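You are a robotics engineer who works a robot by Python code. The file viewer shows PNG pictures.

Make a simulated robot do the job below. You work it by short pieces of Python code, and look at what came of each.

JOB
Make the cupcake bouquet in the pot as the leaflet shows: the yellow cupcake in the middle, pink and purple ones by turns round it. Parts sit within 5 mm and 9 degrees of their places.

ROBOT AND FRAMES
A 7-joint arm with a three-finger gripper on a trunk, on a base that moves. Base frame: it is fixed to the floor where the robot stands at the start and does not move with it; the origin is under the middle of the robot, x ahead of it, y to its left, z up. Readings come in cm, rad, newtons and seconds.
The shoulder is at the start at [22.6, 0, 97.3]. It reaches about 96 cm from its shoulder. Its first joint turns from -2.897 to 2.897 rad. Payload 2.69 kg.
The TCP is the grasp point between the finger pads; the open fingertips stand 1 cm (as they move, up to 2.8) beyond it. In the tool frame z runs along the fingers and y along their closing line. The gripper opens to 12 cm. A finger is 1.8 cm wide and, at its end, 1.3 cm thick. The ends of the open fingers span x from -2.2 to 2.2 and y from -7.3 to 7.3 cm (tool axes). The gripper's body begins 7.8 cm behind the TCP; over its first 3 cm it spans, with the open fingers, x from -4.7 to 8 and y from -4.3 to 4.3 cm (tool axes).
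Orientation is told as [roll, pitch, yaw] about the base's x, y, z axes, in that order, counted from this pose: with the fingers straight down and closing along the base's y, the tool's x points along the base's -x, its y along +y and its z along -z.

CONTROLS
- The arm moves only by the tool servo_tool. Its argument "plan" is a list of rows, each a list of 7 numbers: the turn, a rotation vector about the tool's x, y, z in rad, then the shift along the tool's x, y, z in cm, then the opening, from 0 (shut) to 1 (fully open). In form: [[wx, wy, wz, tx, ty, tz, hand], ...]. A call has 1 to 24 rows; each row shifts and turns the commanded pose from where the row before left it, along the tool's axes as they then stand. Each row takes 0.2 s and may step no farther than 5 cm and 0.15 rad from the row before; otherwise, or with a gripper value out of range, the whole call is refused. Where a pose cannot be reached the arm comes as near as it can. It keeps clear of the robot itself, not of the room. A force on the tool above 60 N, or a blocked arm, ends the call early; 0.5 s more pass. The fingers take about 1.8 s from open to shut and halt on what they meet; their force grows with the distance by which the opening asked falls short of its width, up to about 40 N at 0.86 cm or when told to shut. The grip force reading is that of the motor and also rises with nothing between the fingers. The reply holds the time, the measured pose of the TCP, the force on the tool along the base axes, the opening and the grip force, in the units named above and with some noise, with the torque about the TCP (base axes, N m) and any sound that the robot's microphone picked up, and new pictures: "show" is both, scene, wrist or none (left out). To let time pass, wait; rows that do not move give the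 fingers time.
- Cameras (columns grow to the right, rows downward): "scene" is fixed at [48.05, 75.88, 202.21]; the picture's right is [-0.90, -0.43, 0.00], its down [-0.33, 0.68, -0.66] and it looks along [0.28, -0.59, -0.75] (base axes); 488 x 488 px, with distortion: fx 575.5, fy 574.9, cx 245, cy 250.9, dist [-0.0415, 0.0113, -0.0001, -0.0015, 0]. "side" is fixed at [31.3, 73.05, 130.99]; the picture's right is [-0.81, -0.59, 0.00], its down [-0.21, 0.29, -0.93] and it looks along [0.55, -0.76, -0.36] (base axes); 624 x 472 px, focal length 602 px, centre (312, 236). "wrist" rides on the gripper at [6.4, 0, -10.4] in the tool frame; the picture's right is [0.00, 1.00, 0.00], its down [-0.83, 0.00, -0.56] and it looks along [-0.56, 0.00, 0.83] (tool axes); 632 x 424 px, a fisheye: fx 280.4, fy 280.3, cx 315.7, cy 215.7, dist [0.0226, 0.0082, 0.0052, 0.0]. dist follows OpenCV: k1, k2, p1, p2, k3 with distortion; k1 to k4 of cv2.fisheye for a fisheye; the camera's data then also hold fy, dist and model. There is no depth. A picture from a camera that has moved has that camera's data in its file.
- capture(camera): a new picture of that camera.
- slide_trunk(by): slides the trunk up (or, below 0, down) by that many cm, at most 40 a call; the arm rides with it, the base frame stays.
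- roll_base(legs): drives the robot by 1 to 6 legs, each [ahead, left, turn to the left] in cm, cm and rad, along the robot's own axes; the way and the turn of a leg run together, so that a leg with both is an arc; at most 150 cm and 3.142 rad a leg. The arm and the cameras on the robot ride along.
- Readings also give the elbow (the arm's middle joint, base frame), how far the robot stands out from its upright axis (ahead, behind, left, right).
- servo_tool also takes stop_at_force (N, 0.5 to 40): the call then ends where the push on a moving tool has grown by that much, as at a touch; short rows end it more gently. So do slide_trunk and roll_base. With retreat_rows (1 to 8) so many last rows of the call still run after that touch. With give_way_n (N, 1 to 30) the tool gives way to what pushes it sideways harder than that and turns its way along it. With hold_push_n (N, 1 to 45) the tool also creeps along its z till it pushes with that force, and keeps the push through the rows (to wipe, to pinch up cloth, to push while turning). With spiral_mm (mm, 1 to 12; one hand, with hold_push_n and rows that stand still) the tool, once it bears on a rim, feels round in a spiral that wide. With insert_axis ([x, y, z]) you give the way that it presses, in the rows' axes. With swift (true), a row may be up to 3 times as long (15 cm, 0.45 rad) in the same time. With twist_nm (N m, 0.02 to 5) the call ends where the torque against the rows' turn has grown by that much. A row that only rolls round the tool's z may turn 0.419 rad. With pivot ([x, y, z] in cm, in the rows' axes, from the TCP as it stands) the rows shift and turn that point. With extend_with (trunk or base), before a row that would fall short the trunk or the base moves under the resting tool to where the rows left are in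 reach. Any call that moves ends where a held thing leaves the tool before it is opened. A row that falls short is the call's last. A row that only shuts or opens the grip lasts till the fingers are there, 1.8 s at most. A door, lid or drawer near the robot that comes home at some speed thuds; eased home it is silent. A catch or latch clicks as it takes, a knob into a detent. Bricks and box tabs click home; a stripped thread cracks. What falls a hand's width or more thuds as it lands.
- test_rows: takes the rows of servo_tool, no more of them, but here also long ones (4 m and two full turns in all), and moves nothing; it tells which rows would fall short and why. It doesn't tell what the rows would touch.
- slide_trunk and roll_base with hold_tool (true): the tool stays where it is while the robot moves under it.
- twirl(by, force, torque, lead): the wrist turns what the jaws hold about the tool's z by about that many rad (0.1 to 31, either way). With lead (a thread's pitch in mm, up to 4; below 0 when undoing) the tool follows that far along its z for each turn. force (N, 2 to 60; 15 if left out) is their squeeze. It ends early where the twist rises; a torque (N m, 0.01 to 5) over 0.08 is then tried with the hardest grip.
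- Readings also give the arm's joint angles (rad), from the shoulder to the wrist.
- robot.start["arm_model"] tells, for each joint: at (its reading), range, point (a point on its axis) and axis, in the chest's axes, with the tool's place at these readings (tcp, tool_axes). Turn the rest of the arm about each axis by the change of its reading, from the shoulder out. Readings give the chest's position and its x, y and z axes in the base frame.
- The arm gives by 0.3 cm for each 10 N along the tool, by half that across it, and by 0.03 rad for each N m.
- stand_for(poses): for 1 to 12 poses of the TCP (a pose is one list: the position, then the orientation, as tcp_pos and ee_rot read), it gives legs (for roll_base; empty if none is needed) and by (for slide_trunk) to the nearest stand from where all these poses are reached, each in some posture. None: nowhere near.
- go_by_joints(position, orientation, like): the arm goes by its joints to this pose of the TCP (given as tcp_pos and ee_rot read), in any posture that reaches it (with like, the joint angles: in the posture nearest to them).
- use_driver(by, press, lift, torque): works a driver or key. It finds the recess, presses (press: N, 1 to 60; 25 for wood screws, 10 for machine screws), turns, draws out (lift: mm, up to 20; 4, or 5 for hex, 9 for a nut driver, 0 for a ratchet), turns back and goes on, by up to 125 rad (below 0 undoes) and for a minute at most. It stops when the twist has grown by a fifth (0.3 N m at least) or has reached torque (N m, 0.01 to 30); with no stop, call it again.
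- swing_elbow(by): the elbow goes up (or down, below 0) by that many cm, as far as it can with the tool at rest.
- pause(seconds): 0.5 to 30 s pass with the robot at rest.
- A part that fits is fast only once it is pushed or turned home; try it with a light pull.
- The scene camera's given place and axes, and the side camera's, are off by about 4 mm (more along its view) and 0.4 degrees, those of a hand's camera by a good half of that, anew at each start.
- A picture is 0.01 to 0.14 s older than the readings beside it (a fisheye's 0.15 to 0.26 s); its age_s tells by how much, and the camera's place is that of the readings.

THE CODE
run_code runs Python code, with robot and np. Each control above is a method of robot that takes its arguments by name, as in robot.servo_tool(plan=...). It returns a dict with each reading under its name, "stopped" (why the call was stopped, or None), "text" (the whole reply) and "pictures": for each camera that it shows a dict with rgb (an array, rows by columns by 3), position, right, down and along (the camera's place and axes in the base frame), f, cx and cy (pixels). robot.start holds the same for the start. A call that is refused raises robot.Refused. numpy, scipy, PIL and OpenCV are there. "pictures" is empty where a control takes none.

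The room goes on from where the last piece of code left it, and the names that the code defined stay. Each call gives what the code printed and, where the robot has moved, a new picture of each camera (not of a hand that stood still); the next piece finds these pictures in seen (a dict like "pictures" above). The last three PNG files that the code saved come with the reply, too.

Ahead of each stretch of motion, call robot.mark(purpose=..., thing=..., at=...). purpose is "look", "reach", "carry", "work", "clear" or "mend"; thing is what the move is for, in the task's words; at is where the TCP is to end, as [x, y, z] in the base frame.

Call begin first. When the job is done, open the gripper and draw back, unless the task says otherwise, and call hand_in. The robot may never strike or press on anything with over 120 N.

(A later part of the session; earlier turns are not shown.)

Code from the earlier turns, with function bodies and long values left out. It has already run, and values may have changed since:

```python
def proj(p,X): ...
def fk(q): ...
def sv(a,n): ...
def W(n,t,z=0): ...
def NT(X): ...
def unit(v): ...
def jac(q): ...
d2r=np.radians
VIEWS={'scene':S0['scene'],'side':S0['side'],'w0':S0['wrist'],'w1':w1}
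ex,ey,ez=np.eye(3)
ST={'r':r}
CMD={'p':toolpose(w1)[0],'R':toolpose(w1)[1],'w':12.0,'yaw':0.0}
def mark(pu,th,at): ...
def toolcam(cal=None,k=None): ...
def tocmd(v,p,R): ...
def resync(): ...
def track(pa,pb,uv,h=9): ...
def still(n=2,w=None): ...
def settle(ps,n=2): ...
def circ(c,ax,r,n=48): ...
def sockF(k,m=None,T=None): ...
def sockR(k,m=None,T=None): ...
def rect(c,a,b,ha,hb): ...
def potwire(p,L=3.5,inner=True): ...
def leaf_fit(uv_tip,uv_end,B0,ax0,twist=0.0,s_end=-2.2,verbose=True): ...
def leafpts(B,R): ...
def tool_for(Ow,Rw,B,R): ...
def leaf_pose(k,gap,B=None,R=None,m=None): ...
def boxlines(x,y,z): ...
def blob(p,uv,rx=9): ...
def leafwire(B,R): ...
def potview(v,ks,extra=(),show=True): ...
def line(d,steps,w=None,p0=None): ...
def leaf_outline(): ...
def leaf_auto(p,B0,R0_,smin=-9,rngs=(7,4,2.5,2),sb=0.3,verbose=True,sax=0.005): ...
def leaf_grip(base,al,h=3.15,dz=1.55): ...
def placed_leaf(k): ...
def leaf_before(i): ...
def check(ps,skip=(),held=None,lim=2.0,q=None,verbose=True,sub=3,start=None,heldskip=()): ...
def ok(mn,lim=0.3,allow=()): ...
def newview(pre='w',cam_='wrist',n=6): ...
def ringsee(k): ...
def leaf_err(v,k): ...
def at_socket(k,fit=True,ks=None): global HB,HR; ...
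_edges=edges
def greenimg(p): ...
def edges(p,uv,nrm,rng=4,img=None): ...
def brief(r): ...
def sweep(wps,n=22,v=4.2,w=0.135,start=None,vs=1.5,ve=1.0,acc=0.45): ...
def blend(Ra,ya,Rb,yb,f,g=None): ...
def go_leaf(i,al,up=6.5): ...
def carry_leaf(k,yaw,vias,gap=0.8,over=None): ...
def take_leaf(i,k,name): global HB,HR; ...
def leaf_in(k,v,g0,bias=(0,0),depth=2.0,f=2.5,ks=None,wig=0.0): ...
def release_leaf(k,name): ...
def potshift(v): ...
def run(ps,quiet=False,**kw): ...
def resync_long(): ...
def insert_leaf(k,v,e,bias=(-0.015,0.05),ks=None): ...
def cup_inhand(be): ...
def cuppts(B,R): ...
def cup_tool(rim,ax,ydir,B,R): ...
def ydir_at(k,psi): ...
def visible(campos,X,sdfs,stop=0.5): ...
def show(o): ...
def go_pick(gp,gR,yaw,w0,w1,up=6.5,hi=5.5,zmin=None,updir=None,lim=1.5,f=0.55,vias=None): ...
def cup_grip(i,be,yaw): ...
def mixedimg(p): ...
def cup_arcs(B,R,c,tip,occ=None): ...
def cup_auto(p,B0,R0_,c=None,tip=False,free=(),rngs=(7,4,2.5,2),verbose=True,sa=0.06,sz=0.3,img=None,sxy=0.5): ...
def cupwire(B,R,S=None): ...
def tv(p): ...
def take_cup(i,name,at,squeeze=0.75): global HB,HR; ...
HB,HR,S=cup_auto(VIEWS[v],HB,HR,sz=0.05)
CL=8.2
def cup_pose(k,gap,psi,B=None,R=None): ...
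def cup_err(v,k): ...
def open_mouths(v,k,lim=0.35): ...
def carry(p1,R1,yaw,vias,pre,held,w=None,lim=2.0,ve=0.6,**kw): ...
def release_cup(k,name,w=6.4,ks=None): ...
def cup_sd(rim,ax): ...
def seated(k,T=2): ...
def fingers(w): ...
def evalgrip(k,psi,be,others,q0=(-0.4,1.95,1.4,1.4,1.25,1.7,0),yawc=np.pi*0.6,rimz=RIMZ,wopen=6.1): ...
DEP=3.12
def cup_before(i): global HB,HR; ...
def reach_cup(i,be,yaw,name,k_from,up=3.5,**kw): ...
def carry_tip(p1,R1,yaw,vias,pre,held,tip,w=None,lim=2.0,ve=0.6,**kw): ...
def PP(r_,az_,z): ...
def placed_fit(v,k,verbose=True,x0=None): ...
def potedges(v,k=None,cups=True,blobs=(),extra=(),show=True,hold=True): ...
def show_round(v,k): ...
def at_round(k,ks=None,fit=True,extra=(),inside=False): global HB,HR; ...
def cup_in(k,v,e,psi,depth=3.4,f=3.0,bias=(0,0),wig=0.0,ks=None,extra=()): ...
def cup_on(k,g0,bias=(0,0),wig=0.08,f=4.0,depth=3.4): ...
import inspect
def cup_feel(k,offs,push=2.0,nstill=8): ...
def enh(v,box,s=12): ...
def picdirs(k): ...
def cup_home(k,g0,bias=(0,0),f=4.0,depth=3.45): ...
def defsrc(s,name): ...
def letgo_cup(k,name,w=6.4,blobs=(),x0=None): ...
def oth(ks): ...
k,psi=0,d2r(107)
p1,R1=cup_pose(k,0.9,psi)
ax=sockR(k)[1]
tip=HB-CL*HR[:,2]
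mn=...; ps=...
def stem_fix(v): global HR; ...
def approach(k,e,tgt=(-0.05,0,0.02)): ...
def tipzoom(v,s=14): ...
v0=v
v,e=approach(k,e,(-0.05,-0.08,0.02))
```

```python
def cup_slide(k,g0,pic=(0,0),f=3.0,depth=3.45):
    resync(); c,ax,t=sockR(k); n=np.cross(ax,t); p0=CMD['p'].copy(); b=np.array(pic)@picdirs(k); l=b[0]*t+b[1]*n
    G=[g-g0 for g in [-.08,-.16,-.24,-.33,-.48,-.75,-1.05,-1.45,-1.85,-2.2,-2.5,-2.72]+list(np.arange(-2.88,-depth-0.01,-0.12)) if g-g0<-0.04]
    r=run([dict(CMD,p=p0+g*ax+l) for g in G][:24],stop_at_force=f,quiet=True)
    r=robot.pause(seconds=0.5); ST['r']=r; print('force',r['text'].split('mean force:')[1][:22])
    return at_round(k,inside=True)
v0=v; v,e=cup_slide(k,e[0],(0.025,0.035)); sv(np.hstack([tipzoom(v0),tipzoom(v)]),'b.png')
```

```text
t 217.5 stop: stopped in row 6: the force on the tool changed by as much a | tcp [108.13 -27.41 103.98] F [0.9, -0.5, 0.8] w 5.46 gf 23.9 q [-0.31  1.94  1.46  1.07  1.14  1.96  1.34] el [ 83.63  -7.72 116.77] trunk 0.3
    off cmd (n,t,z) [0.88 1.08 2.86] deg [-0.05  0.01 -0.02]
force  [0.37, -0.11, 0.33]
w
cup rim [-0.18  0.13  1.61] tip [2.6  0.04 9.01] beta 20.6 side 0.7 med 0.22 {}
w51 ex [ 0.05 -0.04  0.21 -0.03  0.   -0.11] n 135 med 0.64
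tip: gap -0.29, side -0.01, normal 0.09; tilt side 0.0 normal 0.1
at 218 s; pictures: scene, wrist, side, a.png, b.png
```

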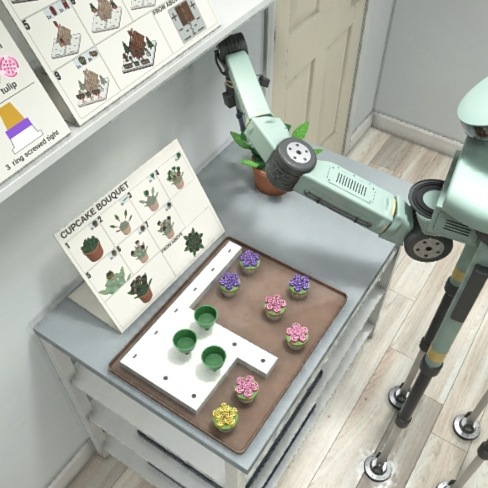

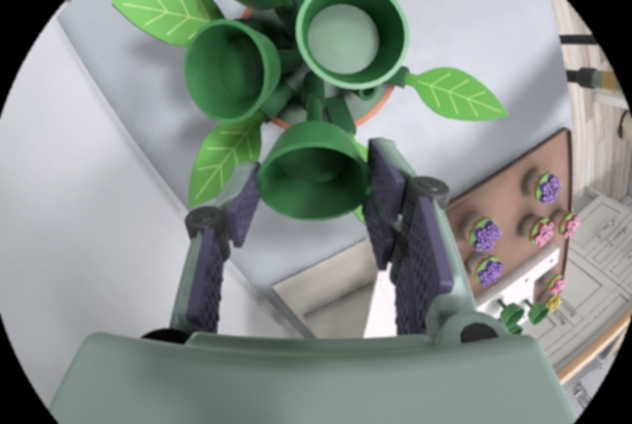

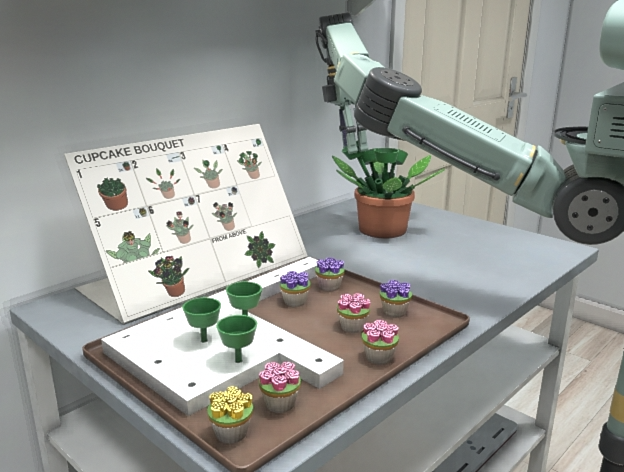

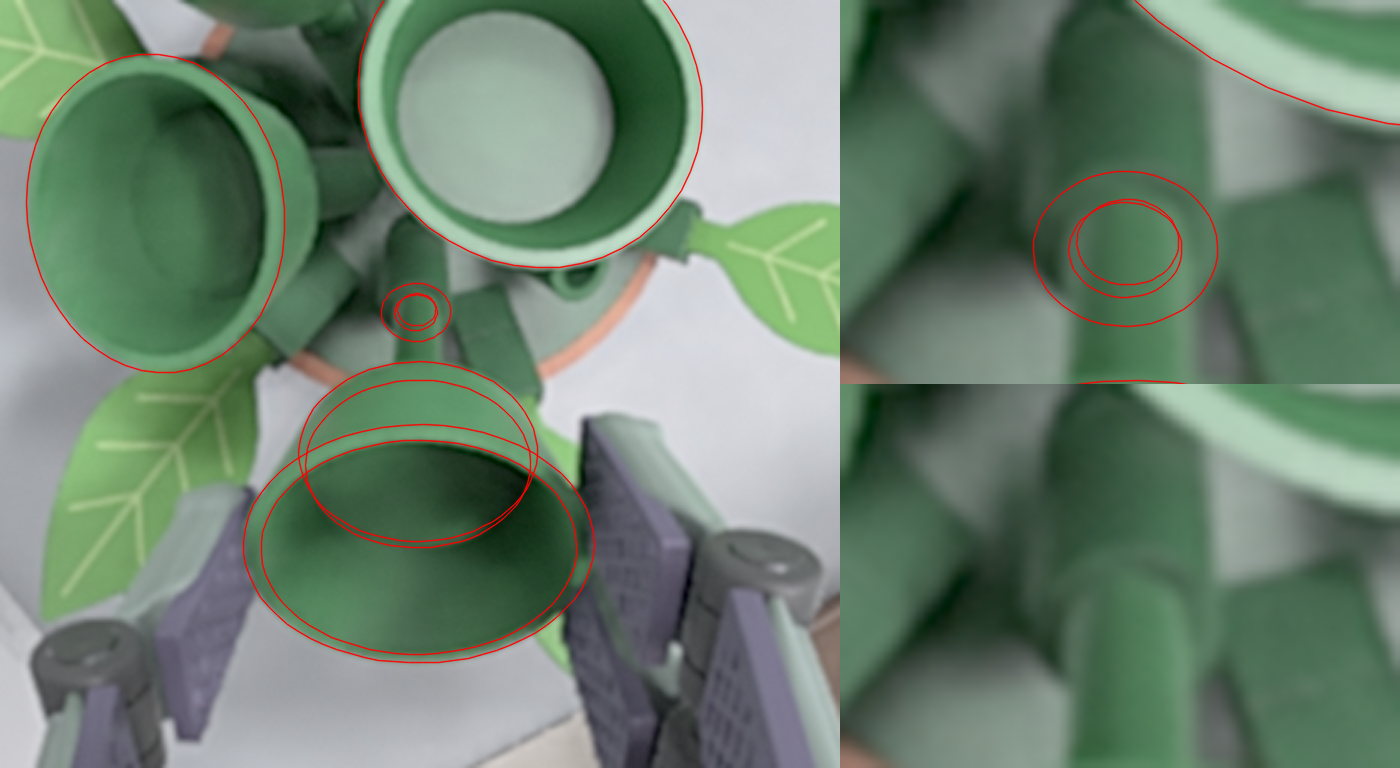

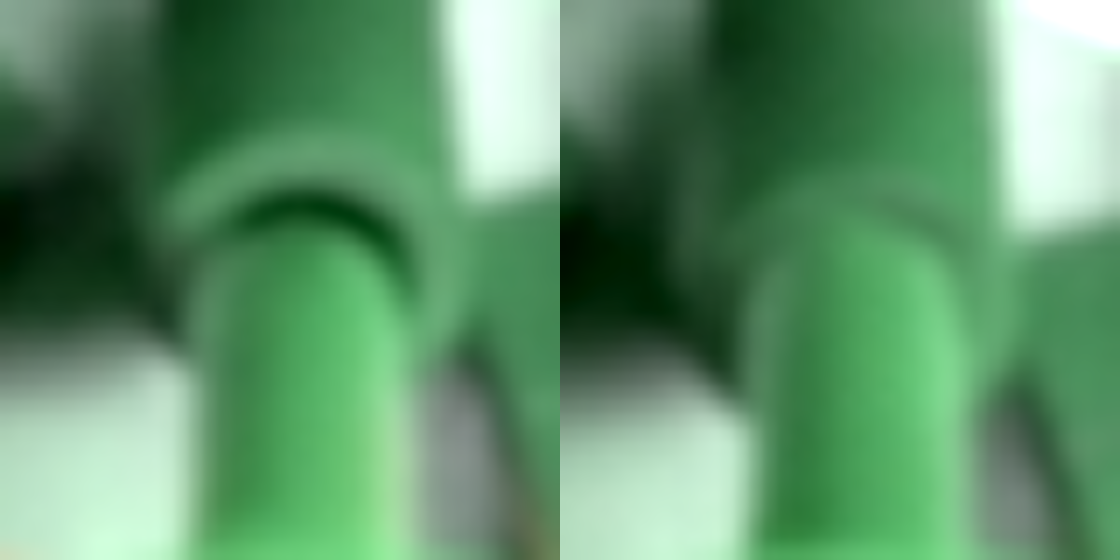

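```python
def feel_to(k,c,rad=0.03,push=2.0,nstill=8):
    c=np.array(c,float); M=picdirs(k); d=unit(np.r_[c,0])[:2] if np.linalg.norm(c)>1e-3 else np.array([1.,0]); q=np.array([-d[1],d[0]])
    o=[c*.4,c*.75,c,c,c+rad*d,c+rad*q,c-rad*d*.7,c-rad*q,c+rad*d*.5,c]
    cup_feel(k,[x@M for x in o],push,nstill); return at_round(k,inside=True)
v0=v; v,e=feel_to(k,(-0.075,-0.075)); sv(np.hstack([tipzoom(v0),tipzoom(v)]),'b.png')
```

```text
clock: 221.9
tcp_pos: [103.52, -41.58, 103.92]
ee_rot: [0.154, 0.118, 0.943]
contact_force: [0.6, 0.8, 1.2]
mean force: [0.19, 0.65, 1.62]
wrist_torque: [0.02, 0.02, -0.03]
grip_width: 5.46
grip_force: 24.3
joint angles: [-0.304, 1.937, 1.461, 1.059, 1.14, 1.965, 1.342]
elbow: [82.07, -19.17, 116.52]
joints allow a turn about the tool's z of: [1.571, -4.363]
trunk travel left (down, up): [-61.0, 0.3]
robot x, y, head
force  [0.79, 0.96, 2.21]
wr
moved along -0.13 side -0.12 normal -0.20
cup rim [-0.18  0.14  1.61] tip [2.66 0.04 8.99] beta 21.1 side 0.7 med 0.23 {}
w52 ex [ 0.05  0.02  0.08 -0.03  0.01 -0.04] n 133 med 0.65
tip: gap -0.30, side -0.07, normal 0.01; tilt side 0.0 normal -0.4
at 222 s; pictures: scene, wrist, side, a.png, b.png
```

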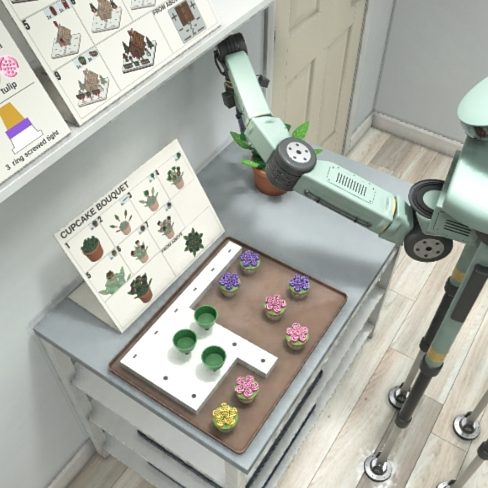

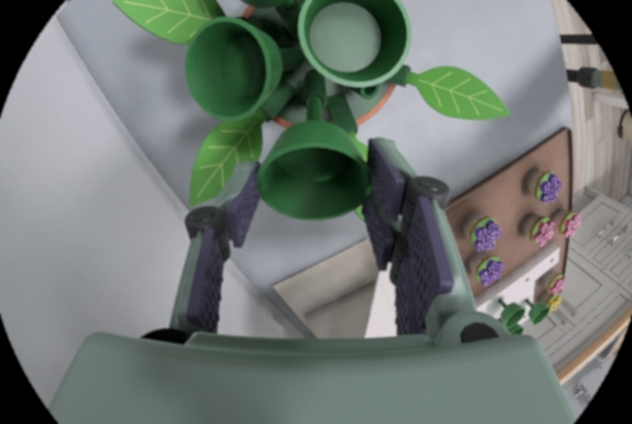

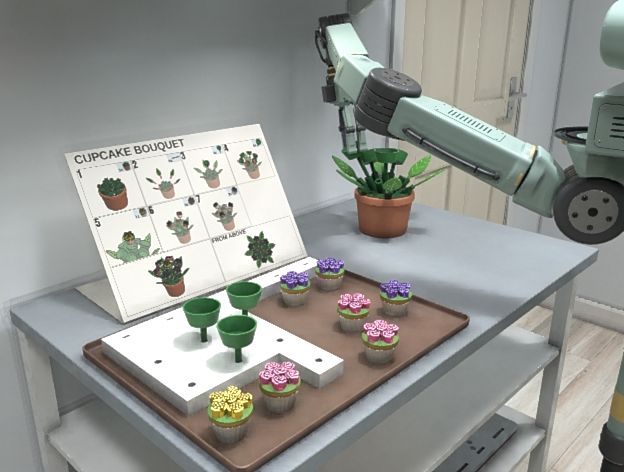

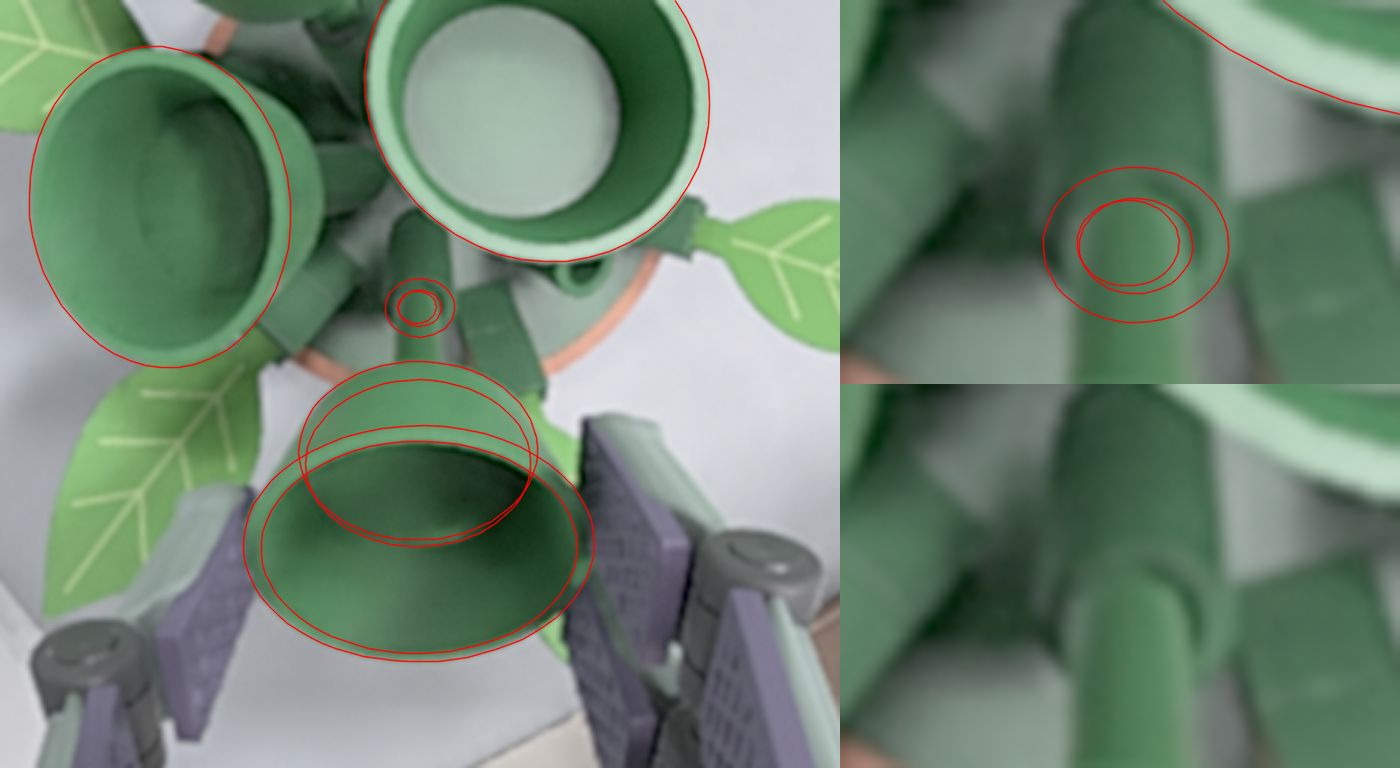

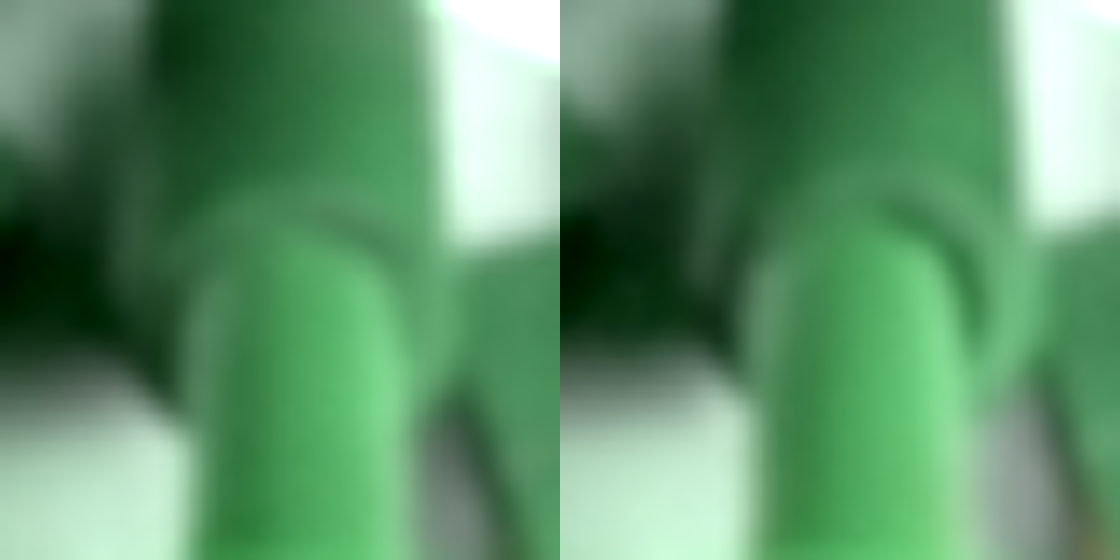

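```python
v0=v; v,e=feel_to(k,(0.035,-0.11),rad=0.05,push=1.3,nstill=8); sv(np.hstack([tipzoom(v0),tipzoom(v)]),'b.png')
```

```text
clock: 226.5
tcp_pos: [103.19, -41.84, 103.38]
ee_rot: [0.154, 0.118, 0.943]
contact_force: [-0.3, 1.2, -0.7]
mean force: [0.22, 0.52, -0.22]
wrist_torque: [0.02, -0.01, -0.03]
grip_width: 5.46
grip_force: 24.5
joint angles: [-0.314, 1.93, 1.459, 1.084, 1.138, 1.953, 1.33]
elbow: [81.97, -18.4, 116.12]
joints allow a turn about the tool's z of: [1.571, -4.363]
trunk travel left (down, up): [-61.0, 0.3]
robot x, y, he
force  [-0.06, 0.01, -0.47]

moved along -0.43 side 0.18 normal -0.06
cup rim [-0.18  0.14  1.61] tip [2.56 0.03 9.02] beta 20.3 side 0.8 med 0.21 {}
w53 ex [ 0.08 -0.07  0.19 -0.04  0.01 -0.1 ] n 133 med 0.58
tip: gap -0.84, side 0.03, normal -0.19; tilt side -0.1 normal 0.4
at 227 s; pictures: scene, wrist, side, a.png, b.png
```

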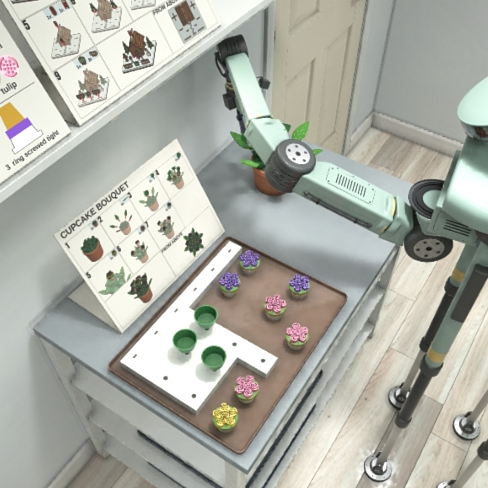

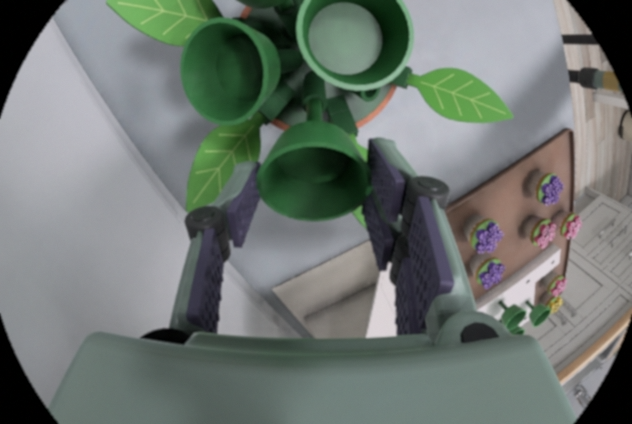

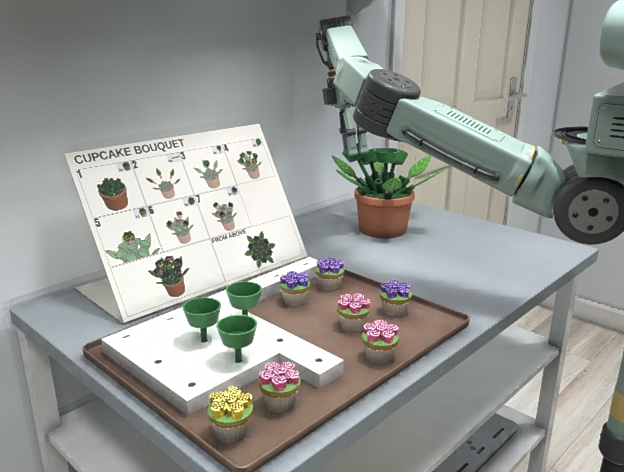

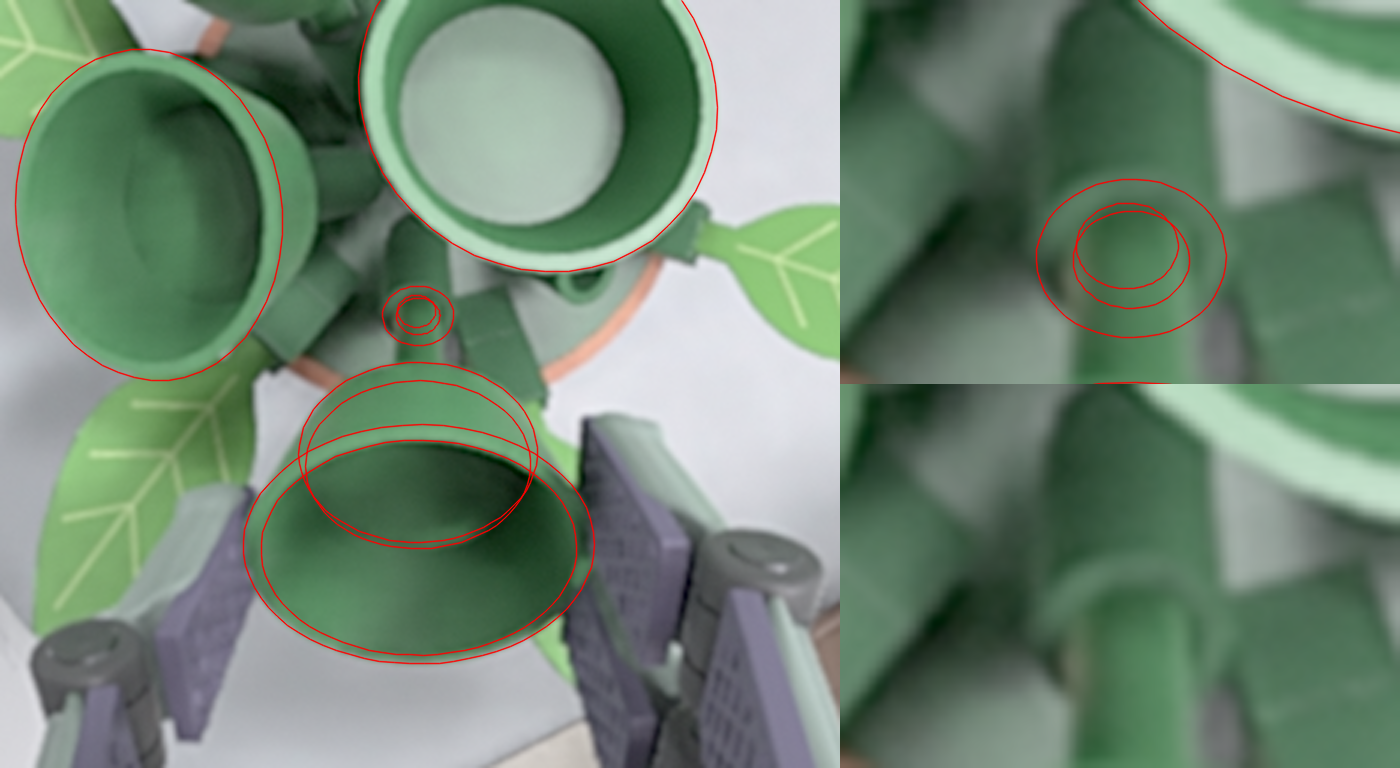

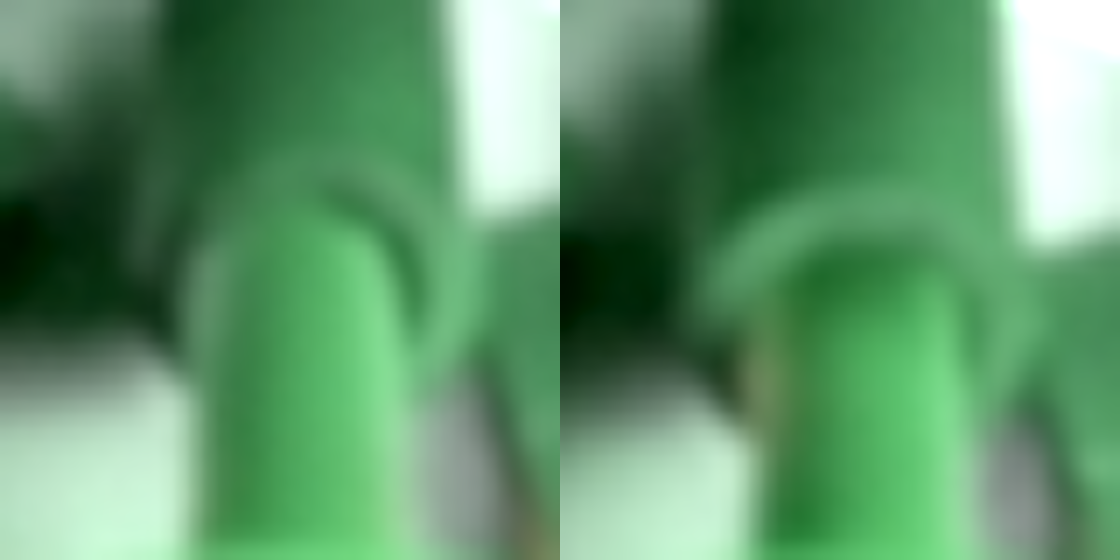

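```python
v,e=cup_home(k,e[0],bias=(-0.03,0.0))
```

```text
force  [0.83, 1.11, 0.65]
wr
cup rim [-0.18  0.13  1.6 ] tip [2.57 0.03 9.01] beta 20.3 side 0.7 med 0.25 {}
w54 ex [ 0.17  0.06  0.21 -0.05  0.   -0.14] n 137 med 0.59
tip: gap -3.27, side 0.03, normal -0.19; tilt side -0.2 normal 0.6
at 230 s; pictures: scene, wrist, side, a.png
```

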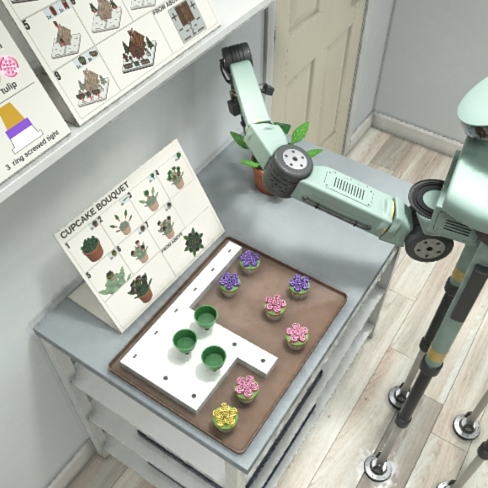

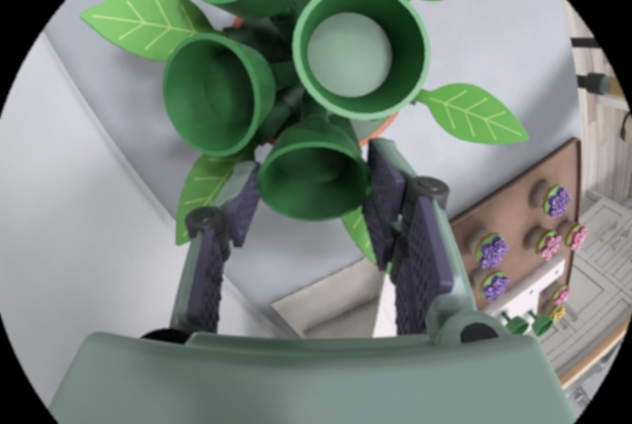

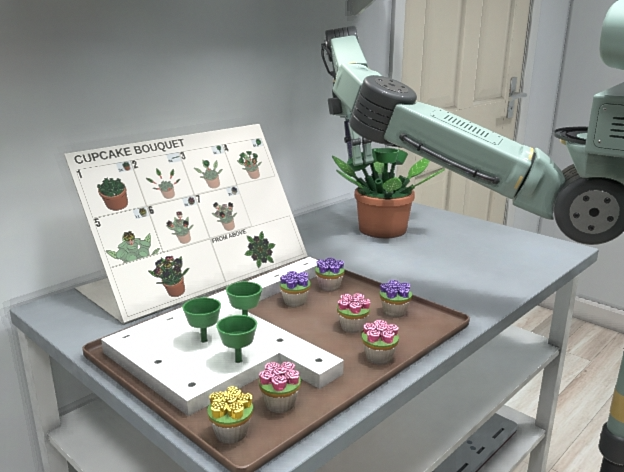

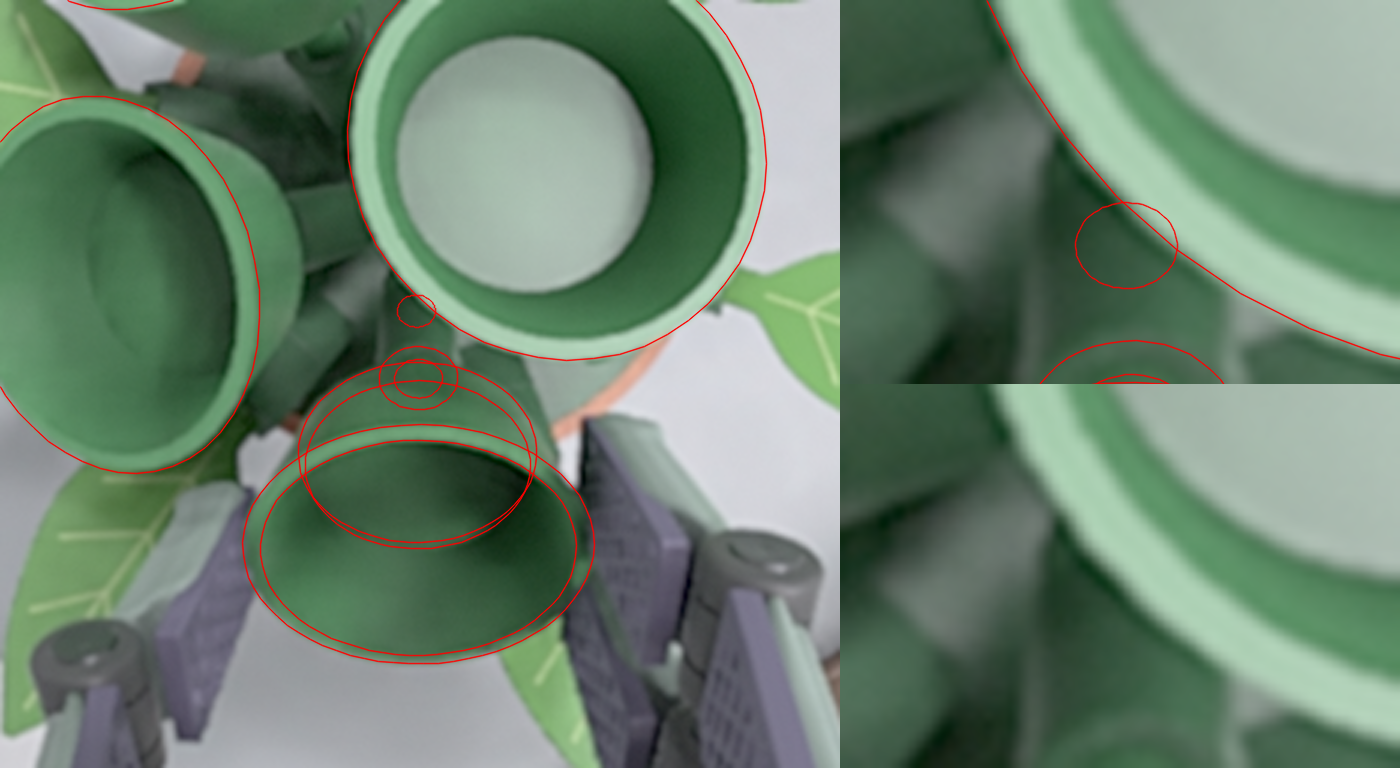

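```python
v=letgo_cup(0,'ring cup 3',x0=[0,-0.02,-0.1])
for psi_ in(105,110,115,120):
    for be in(10,15,20):
        r=evalgrip(1,d2r(psi_),d2r(be),oth([None,4,5,0]),yawc=d2r(122)); print({k_:v_ for k_,v_ in r.items()})
```

```text
w55 ex [ 0.17 -0.07  0.11 -0.06  0.01 -0.12] n 138 med 0.66
cup 0 depth 3.15 tilt side 0.6 normal -2.0 score 1704
[-0.4, -0.6, 0.3] 6.37
{'psi': 105, 'be': 10, 'cl': np.float64(0.65), 'room': np.float64(6.0), 'ik': np.float64(0.0), 'yaw': 112, 'vis': np.float64(0.52), 'q': array([-0.8 ,  1.83,  1.18,  1.7 ,  1.07,  1.62,  0.13]), 'd': np.float64(52.7)}
{'psi': 105, 'be': 15, 'cl': np.float64(0.68), 'room': np.float64(5.1), 'ik': np.float64(0.0), 'yaw': 112, 'vis': np.float64(0.89), 'q': array([-0.75,  1.88,  1.21,  1.65,  1.06,  1.68,  0.13]), 'd': np.float64(53.9)}
{'psi': 105, 'be': 20, 'cl': np.float64(0.67), 'room': np.float64(4.6), 'ik': np.float64(0.0), 'yaw': 112, 'vis': np.float64(1.15), 'q': array([-0.7 ,  1.91,  1.25,  1.6 ,  1.05,  1.75,  0.14]), 'd': np.float64(55.1)}
{'psi': 110, 'be': 10, 'cl': np.float64(1.02), 'room': np.float64(5.9), 'ik': np.float64(0.0), 'yaw': 117, 'vis': np.float64(0.52), 'q': array([-0.79,  1.83,  1.18,  1.69,  1.06,  1.63,  0.05]), 'd': np.float64(53.0)}
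{'psi': 110, 'be': 15, 'cl': np.float64(1.03), 'room': np.float64(5.1), 'ik': np.float64(0.0), 'yaw': 117, 'vis': np.float64(0.89), 'q': array([-0.74,  1.87,  1.21,  1.64,  1.05,  1.69,  0.06]), 'd': np.float64(54.3)}
{'psi': 110, 'be': 20, 'cl': np.float64(1.02), 'room': np.float64(4.6), 'ik': np.float64(0.0), 'yaw': 116, 'vis': np.float64(1.15), 'q': array([-0.69,  1.91,  1.25,  1.58,  1.04,  1.76,  0.06]), 'd': np.float64(55.6)}
{'psi': 115, 'be': 10, 'cl': np.float64(1.18), 'room': np.float64(5.9), 'ik': np.float64(0.0), 'yaw': 122, 'vis': np.float64(0.52), 'q': array([-0.79,  1.83,  1.18,  1.68,  1.05,  1.63, -0.03]), 'd': np.float64(53.3)}
{'psi': 115, 'be': 15, 'cl': np.float64(1.15), 'room': np.float64(5.1), 'ik': np.float64(0.0), 'yaw': 122, 'vis': np.float64(0.89), 'q': array([-0.74,  1.86,  1.21,  1.62,  1.03,  1.7 , -0.02]), 'd': np.float64(54.7)}
{'psi': 115, 'be': 20, 'cl': np.float64(0.97), 'room': np.float64(4.7), 'ik': np.float64(0.0), 'yaw': 121, 'vis': np.float64(1.15), 'q': array([-0.68,  1.9 ,  1.25,  1.56,  1.02,  1.77, -0.01]), 'd': np.float64(56.1)}
{'psi': 120, 'be': 10, 'cl': np.float64(0.9), 'room': np.float64(5.9), 'ik': np.float64(0.0), 'yaw': 127, 'vis': np.float64(0.52), 'q': array([-0.79,  1.82,  1.18,  1.67,  1.04,  1.64, -0.11]), 'd': np.float64(53.5)}
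{'psi': 120, 'be': 15, 'cl': np.float64(0.89), 'room': np.float64(5.2), 'ik': np.float64(0.0), 'yaw': 126, 'vis': np.float64(0.89), 'q': array([-0.73,  1.86,  1.22,  1.61,  1.02,  1.71, -0.09]), 'd': np.float64(55.0)}
{'psi': 120, 'be': 20, 'cl': np.float64(0.77), 'room': np.float64(4.8), 'ik': np.float64(0.0), 'yaw': 126, 'vis': np.float64(1.15), 'q': array([-0.68,  1.89,  1.26,  1.54,  1.  ,  1.78, -0.08]), 'd': np.float64(56.5)}
at 231 s; pictures: scene, wrist, side, a.png
```

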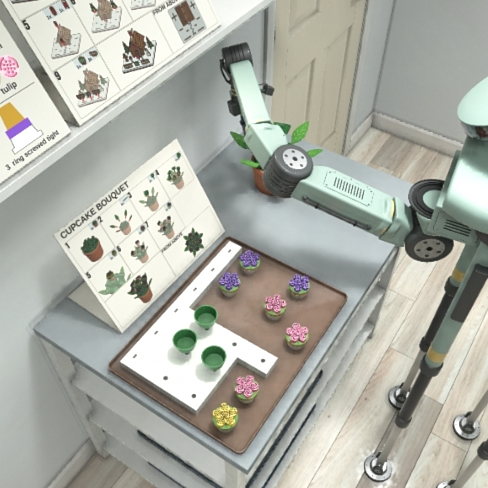

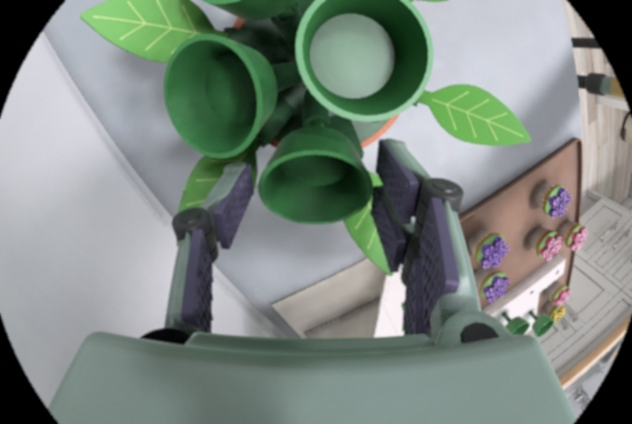

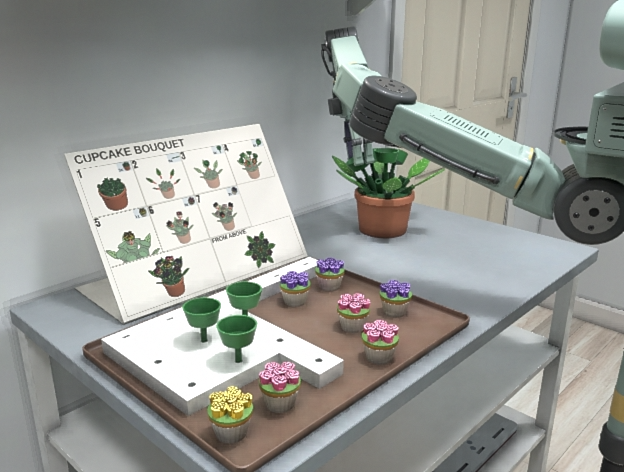

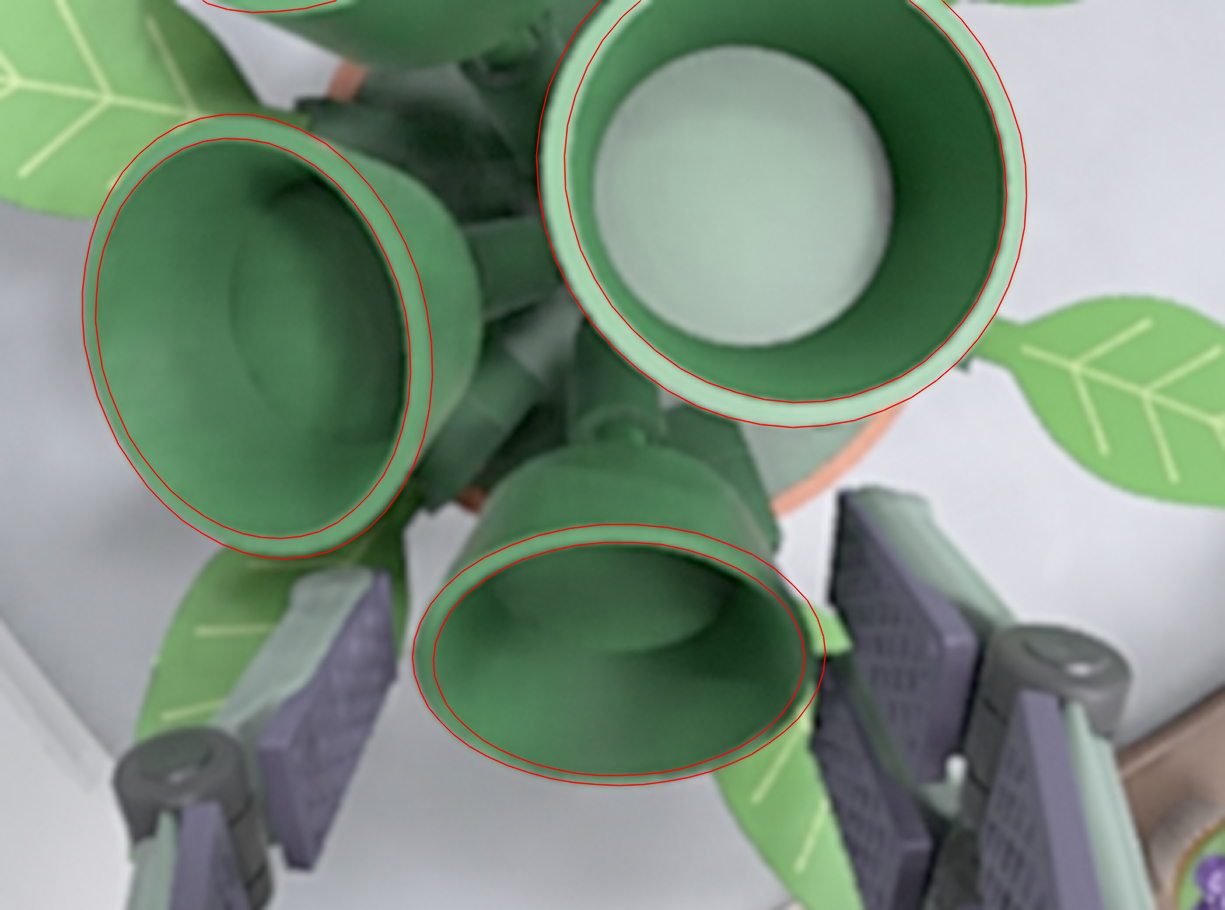

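```python
def reach_cup(i,be,yaw,name,k_from,up=3.5,side=0.0,**kw):
    gp,gR=cup_grip(i,be,yaw); ax=sockR(k_from)[1]
    ps,mn=go_pick(gp,gR,d2r(yaw),CMD['w'],6.8,up=up,updir=unit(ax+0.6*-CMD['R'][:,2]+side*CMD['R'][:,1]),hi=4.5,**kw)
    if ok(mn,lim=0.25,allow=(('fing',f'u{k_from}'),)):
        mark('reach',name,gp); r=run(ps); cup_before(i); return True
print(reach_cup(2,15,82.2,'ring cup 4',0,up=3.8,side=0.1,vias=[(W(103,-16,105.3),0.2),(W(91,12,101),0.7)]))
```

```text
23 rows; ikerr 0.00 q_end [-1.53  1.81  1.53  1.55  1.59  1.59  1.69] margin [1.33 0.13 1.04 0.85 1.27 0.04 1.28] elbow z min 112 near: [('fing-u0', 0.3, 0), ('fing-c5', 0.5, 18), ('fing-c2', 0.5, 19), ('fing-u5', 1.1, 0)]
t 235.7 stop:  | tcp [87.27 30.09 92.14] F [0.7, -0.2, 0.3] w 6.83 gf 0.1 q [-1.53  1.76  1.47  1.55  1.65  1.65  1.7 ] el [ 52.14  16.46 110.22] trunk 0.3
    ['mean force: [0.25, -0.17, -0.03]']
    off cmd (n,t,z) [0.02 0.09 0.02] deg [ 0.12  0.07 -0.25]
    servo err [0.02 0.09 0.02] [ 0.12  0.07 -0.25]
cup rim [-0.38  0.08  1.76] tip [1.73 0.05 9.37] beta 15.5 side 0.2 med 0.28 {}
   expected [-0.1   0.09  1.65]
True
at 236 s; pictures: scene, wrist, side, a.png
```

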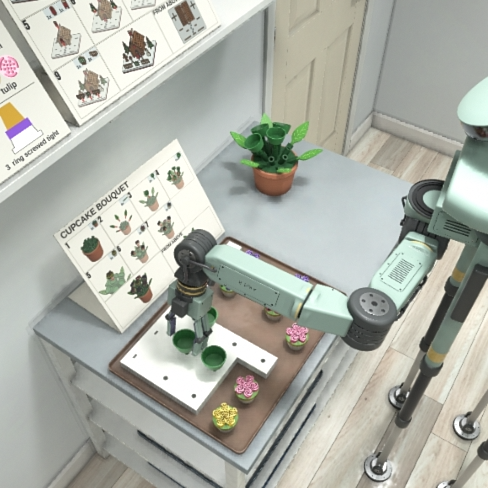

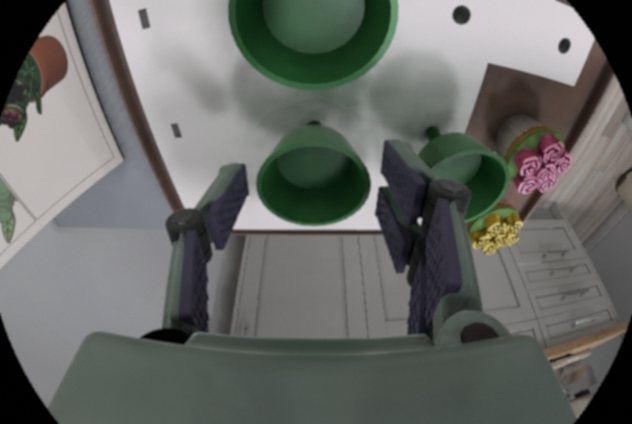

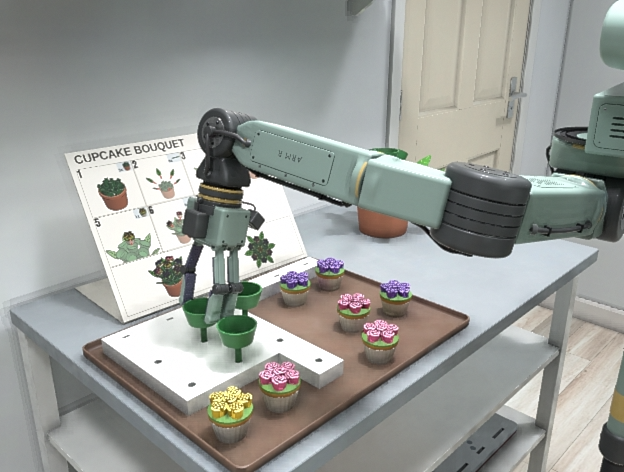

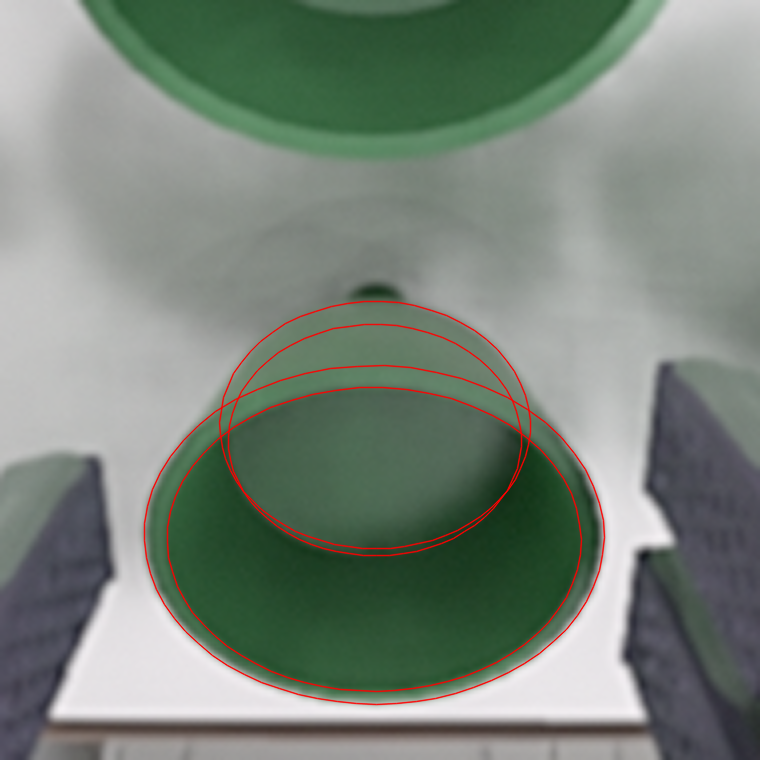

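```python
k,psi=1,d2r(113)
take_cup(2,'ring cup 4',cup_pose(k,-DEP,psi)[0],squeeze=0.95)
p1,R1=cup_pose(k,0.7,psi); ax=sockR(k)[1]; tip=HB-CL*HR[:,2]; T0=NT(CMD['p']+CMD['R']@tip); print(T0,NT(sockR(k)[0]))
ps,mn=carry_tip(p1,R1,d2r(120),[(W(T0[0]+0.5,T0[1]-1.5,92.5),0.03),(W(93,3,97.5),0.45),(PP(13,98,99.6),0.85)],[1.2*ax],cuppts(HB,HR),tip,lim=2.5)
if ok(mn,lim=0.6):
    r=run(ps); v,e=at_round(k); sv(tipzoom(v),'b.png')
```

```text
grip 5.5 27.6 F [-0.4, -0.9, 0.4]
cup rim [-0.22  0.12  1.6 ] tip [1.93 0.11 9.21] beta 15.7 side 0.0 med 0.27 {}
[87.27 30.77 85.55] [101.21 -28.97  95.23]
Traceback (most recent call last):
  File "code69", line 5, in carry_tip
    return carry(p1,R1,yaw,vs,pre,held,w=w,lim=lim,ve=ve,**kw)
  File "code63", line 35, in carry
    ps=settle(sweep(wps,ve=ve,n=21),3); q,mn=check(ps,held=held,lim=lim,**kw); return ps,mn
                                             ~~~~~^^^^^^^^^^^^^^^^^^^^^^^^^^^
  File "code40", line 5, in check
    q,e,pts=ik(b['p']-CH,b['R'],q,mid=0.01); worst=max(worst,e); pts=pts+CH; ez_.append(pts[3][2]); qs.append(q)
            ~~^^^^^^^^^^^^^^^^^^^^^^^^^^^^^
  File "code10", line 16, in ik
    p,Rc,pts,J=jac(q); e=np.r_[(pc-p)/30,Rot.from_matrix(R@Rc.T).as_rotvec()]
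                                         ~~~~~~~~~~~~~~~^^^^^^^^
ValueError: Expected `matrix` to have shape (3, 3) or (N, 3, 3), got (3,)
at 238 s; pictures: scene, wrist, side
```

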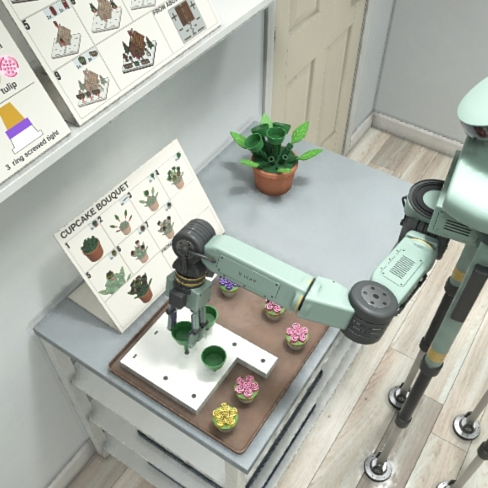

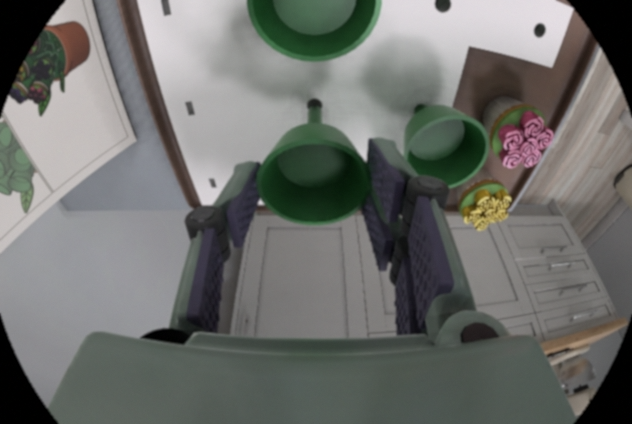

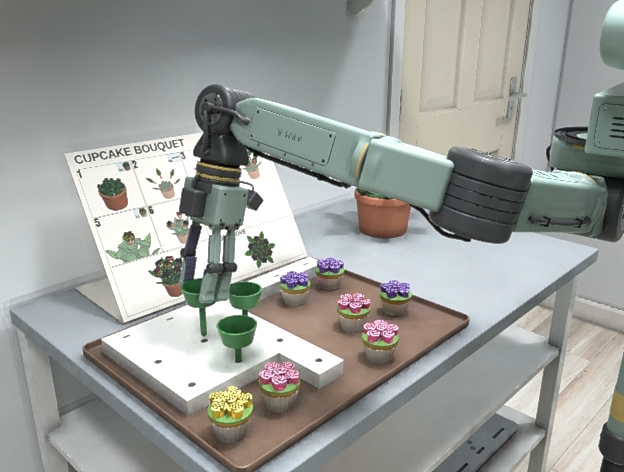

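```python
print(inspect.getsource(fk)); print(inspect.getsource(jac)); print(robot.start['arm_model']['tool_axes'])
import linecache
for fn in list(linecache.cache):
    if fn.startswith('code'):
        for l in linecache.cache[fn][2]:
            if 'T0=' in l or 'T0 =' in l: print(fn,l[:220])
# names used as globals by helpers
used=set()
for n_,f_ in list(globals().items()):
    if inspect.isfunction(f_) and f_.__globals__ is globals():
        def rec(co):
            import dis
            for ins in dis.get_instructions(co):
                if ins.opname=='LOAD_GLOBAL': used.add(ins.argval)
            for c_ in co.co_consts:
                if hasattr(c_,'co_names'): rec(c_)
        rec(f_.__code__)
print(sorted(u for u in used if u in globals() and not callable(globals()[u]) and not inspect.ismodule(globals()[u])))
```

```text
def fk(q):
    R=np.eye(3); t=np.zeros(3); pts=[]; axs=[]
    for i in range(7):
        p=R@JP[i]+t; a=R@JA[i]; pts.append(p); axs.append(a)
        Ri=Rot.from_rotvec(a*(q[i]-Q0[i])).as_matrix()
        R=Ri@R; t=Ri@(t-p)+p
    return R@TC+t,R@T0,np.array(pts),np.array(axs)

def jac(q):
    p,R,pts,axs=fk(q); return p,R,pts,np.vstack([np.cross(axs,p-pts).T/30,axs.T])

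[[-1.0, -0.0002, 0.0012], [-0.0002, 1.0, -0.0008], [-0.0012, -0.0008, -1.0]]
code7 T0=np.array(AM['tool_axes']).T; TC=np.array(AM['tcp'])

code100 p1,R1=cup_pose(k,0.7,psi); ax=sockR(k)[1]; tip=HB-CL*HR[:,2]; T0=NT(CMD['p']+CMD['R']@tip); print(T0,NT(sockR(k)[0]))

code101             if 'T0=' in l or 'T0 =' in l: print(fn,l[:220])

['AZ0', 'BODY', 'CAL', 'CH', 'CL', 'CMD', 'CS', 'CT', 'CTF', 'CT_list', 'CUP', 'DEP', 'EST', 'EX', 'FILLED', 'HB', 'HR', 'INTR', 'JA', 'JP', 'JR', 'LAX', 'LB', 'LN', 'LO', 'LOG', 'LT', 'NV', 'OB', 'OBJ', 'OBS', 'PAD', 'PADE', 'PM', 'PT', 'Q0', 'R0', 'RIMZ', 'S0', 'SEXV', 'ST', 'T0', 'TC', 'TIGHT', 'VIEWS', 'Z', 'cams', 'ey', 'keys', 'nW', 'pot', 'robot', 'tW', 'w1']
at 238 s; pictures: none, as the robot has not moved
```

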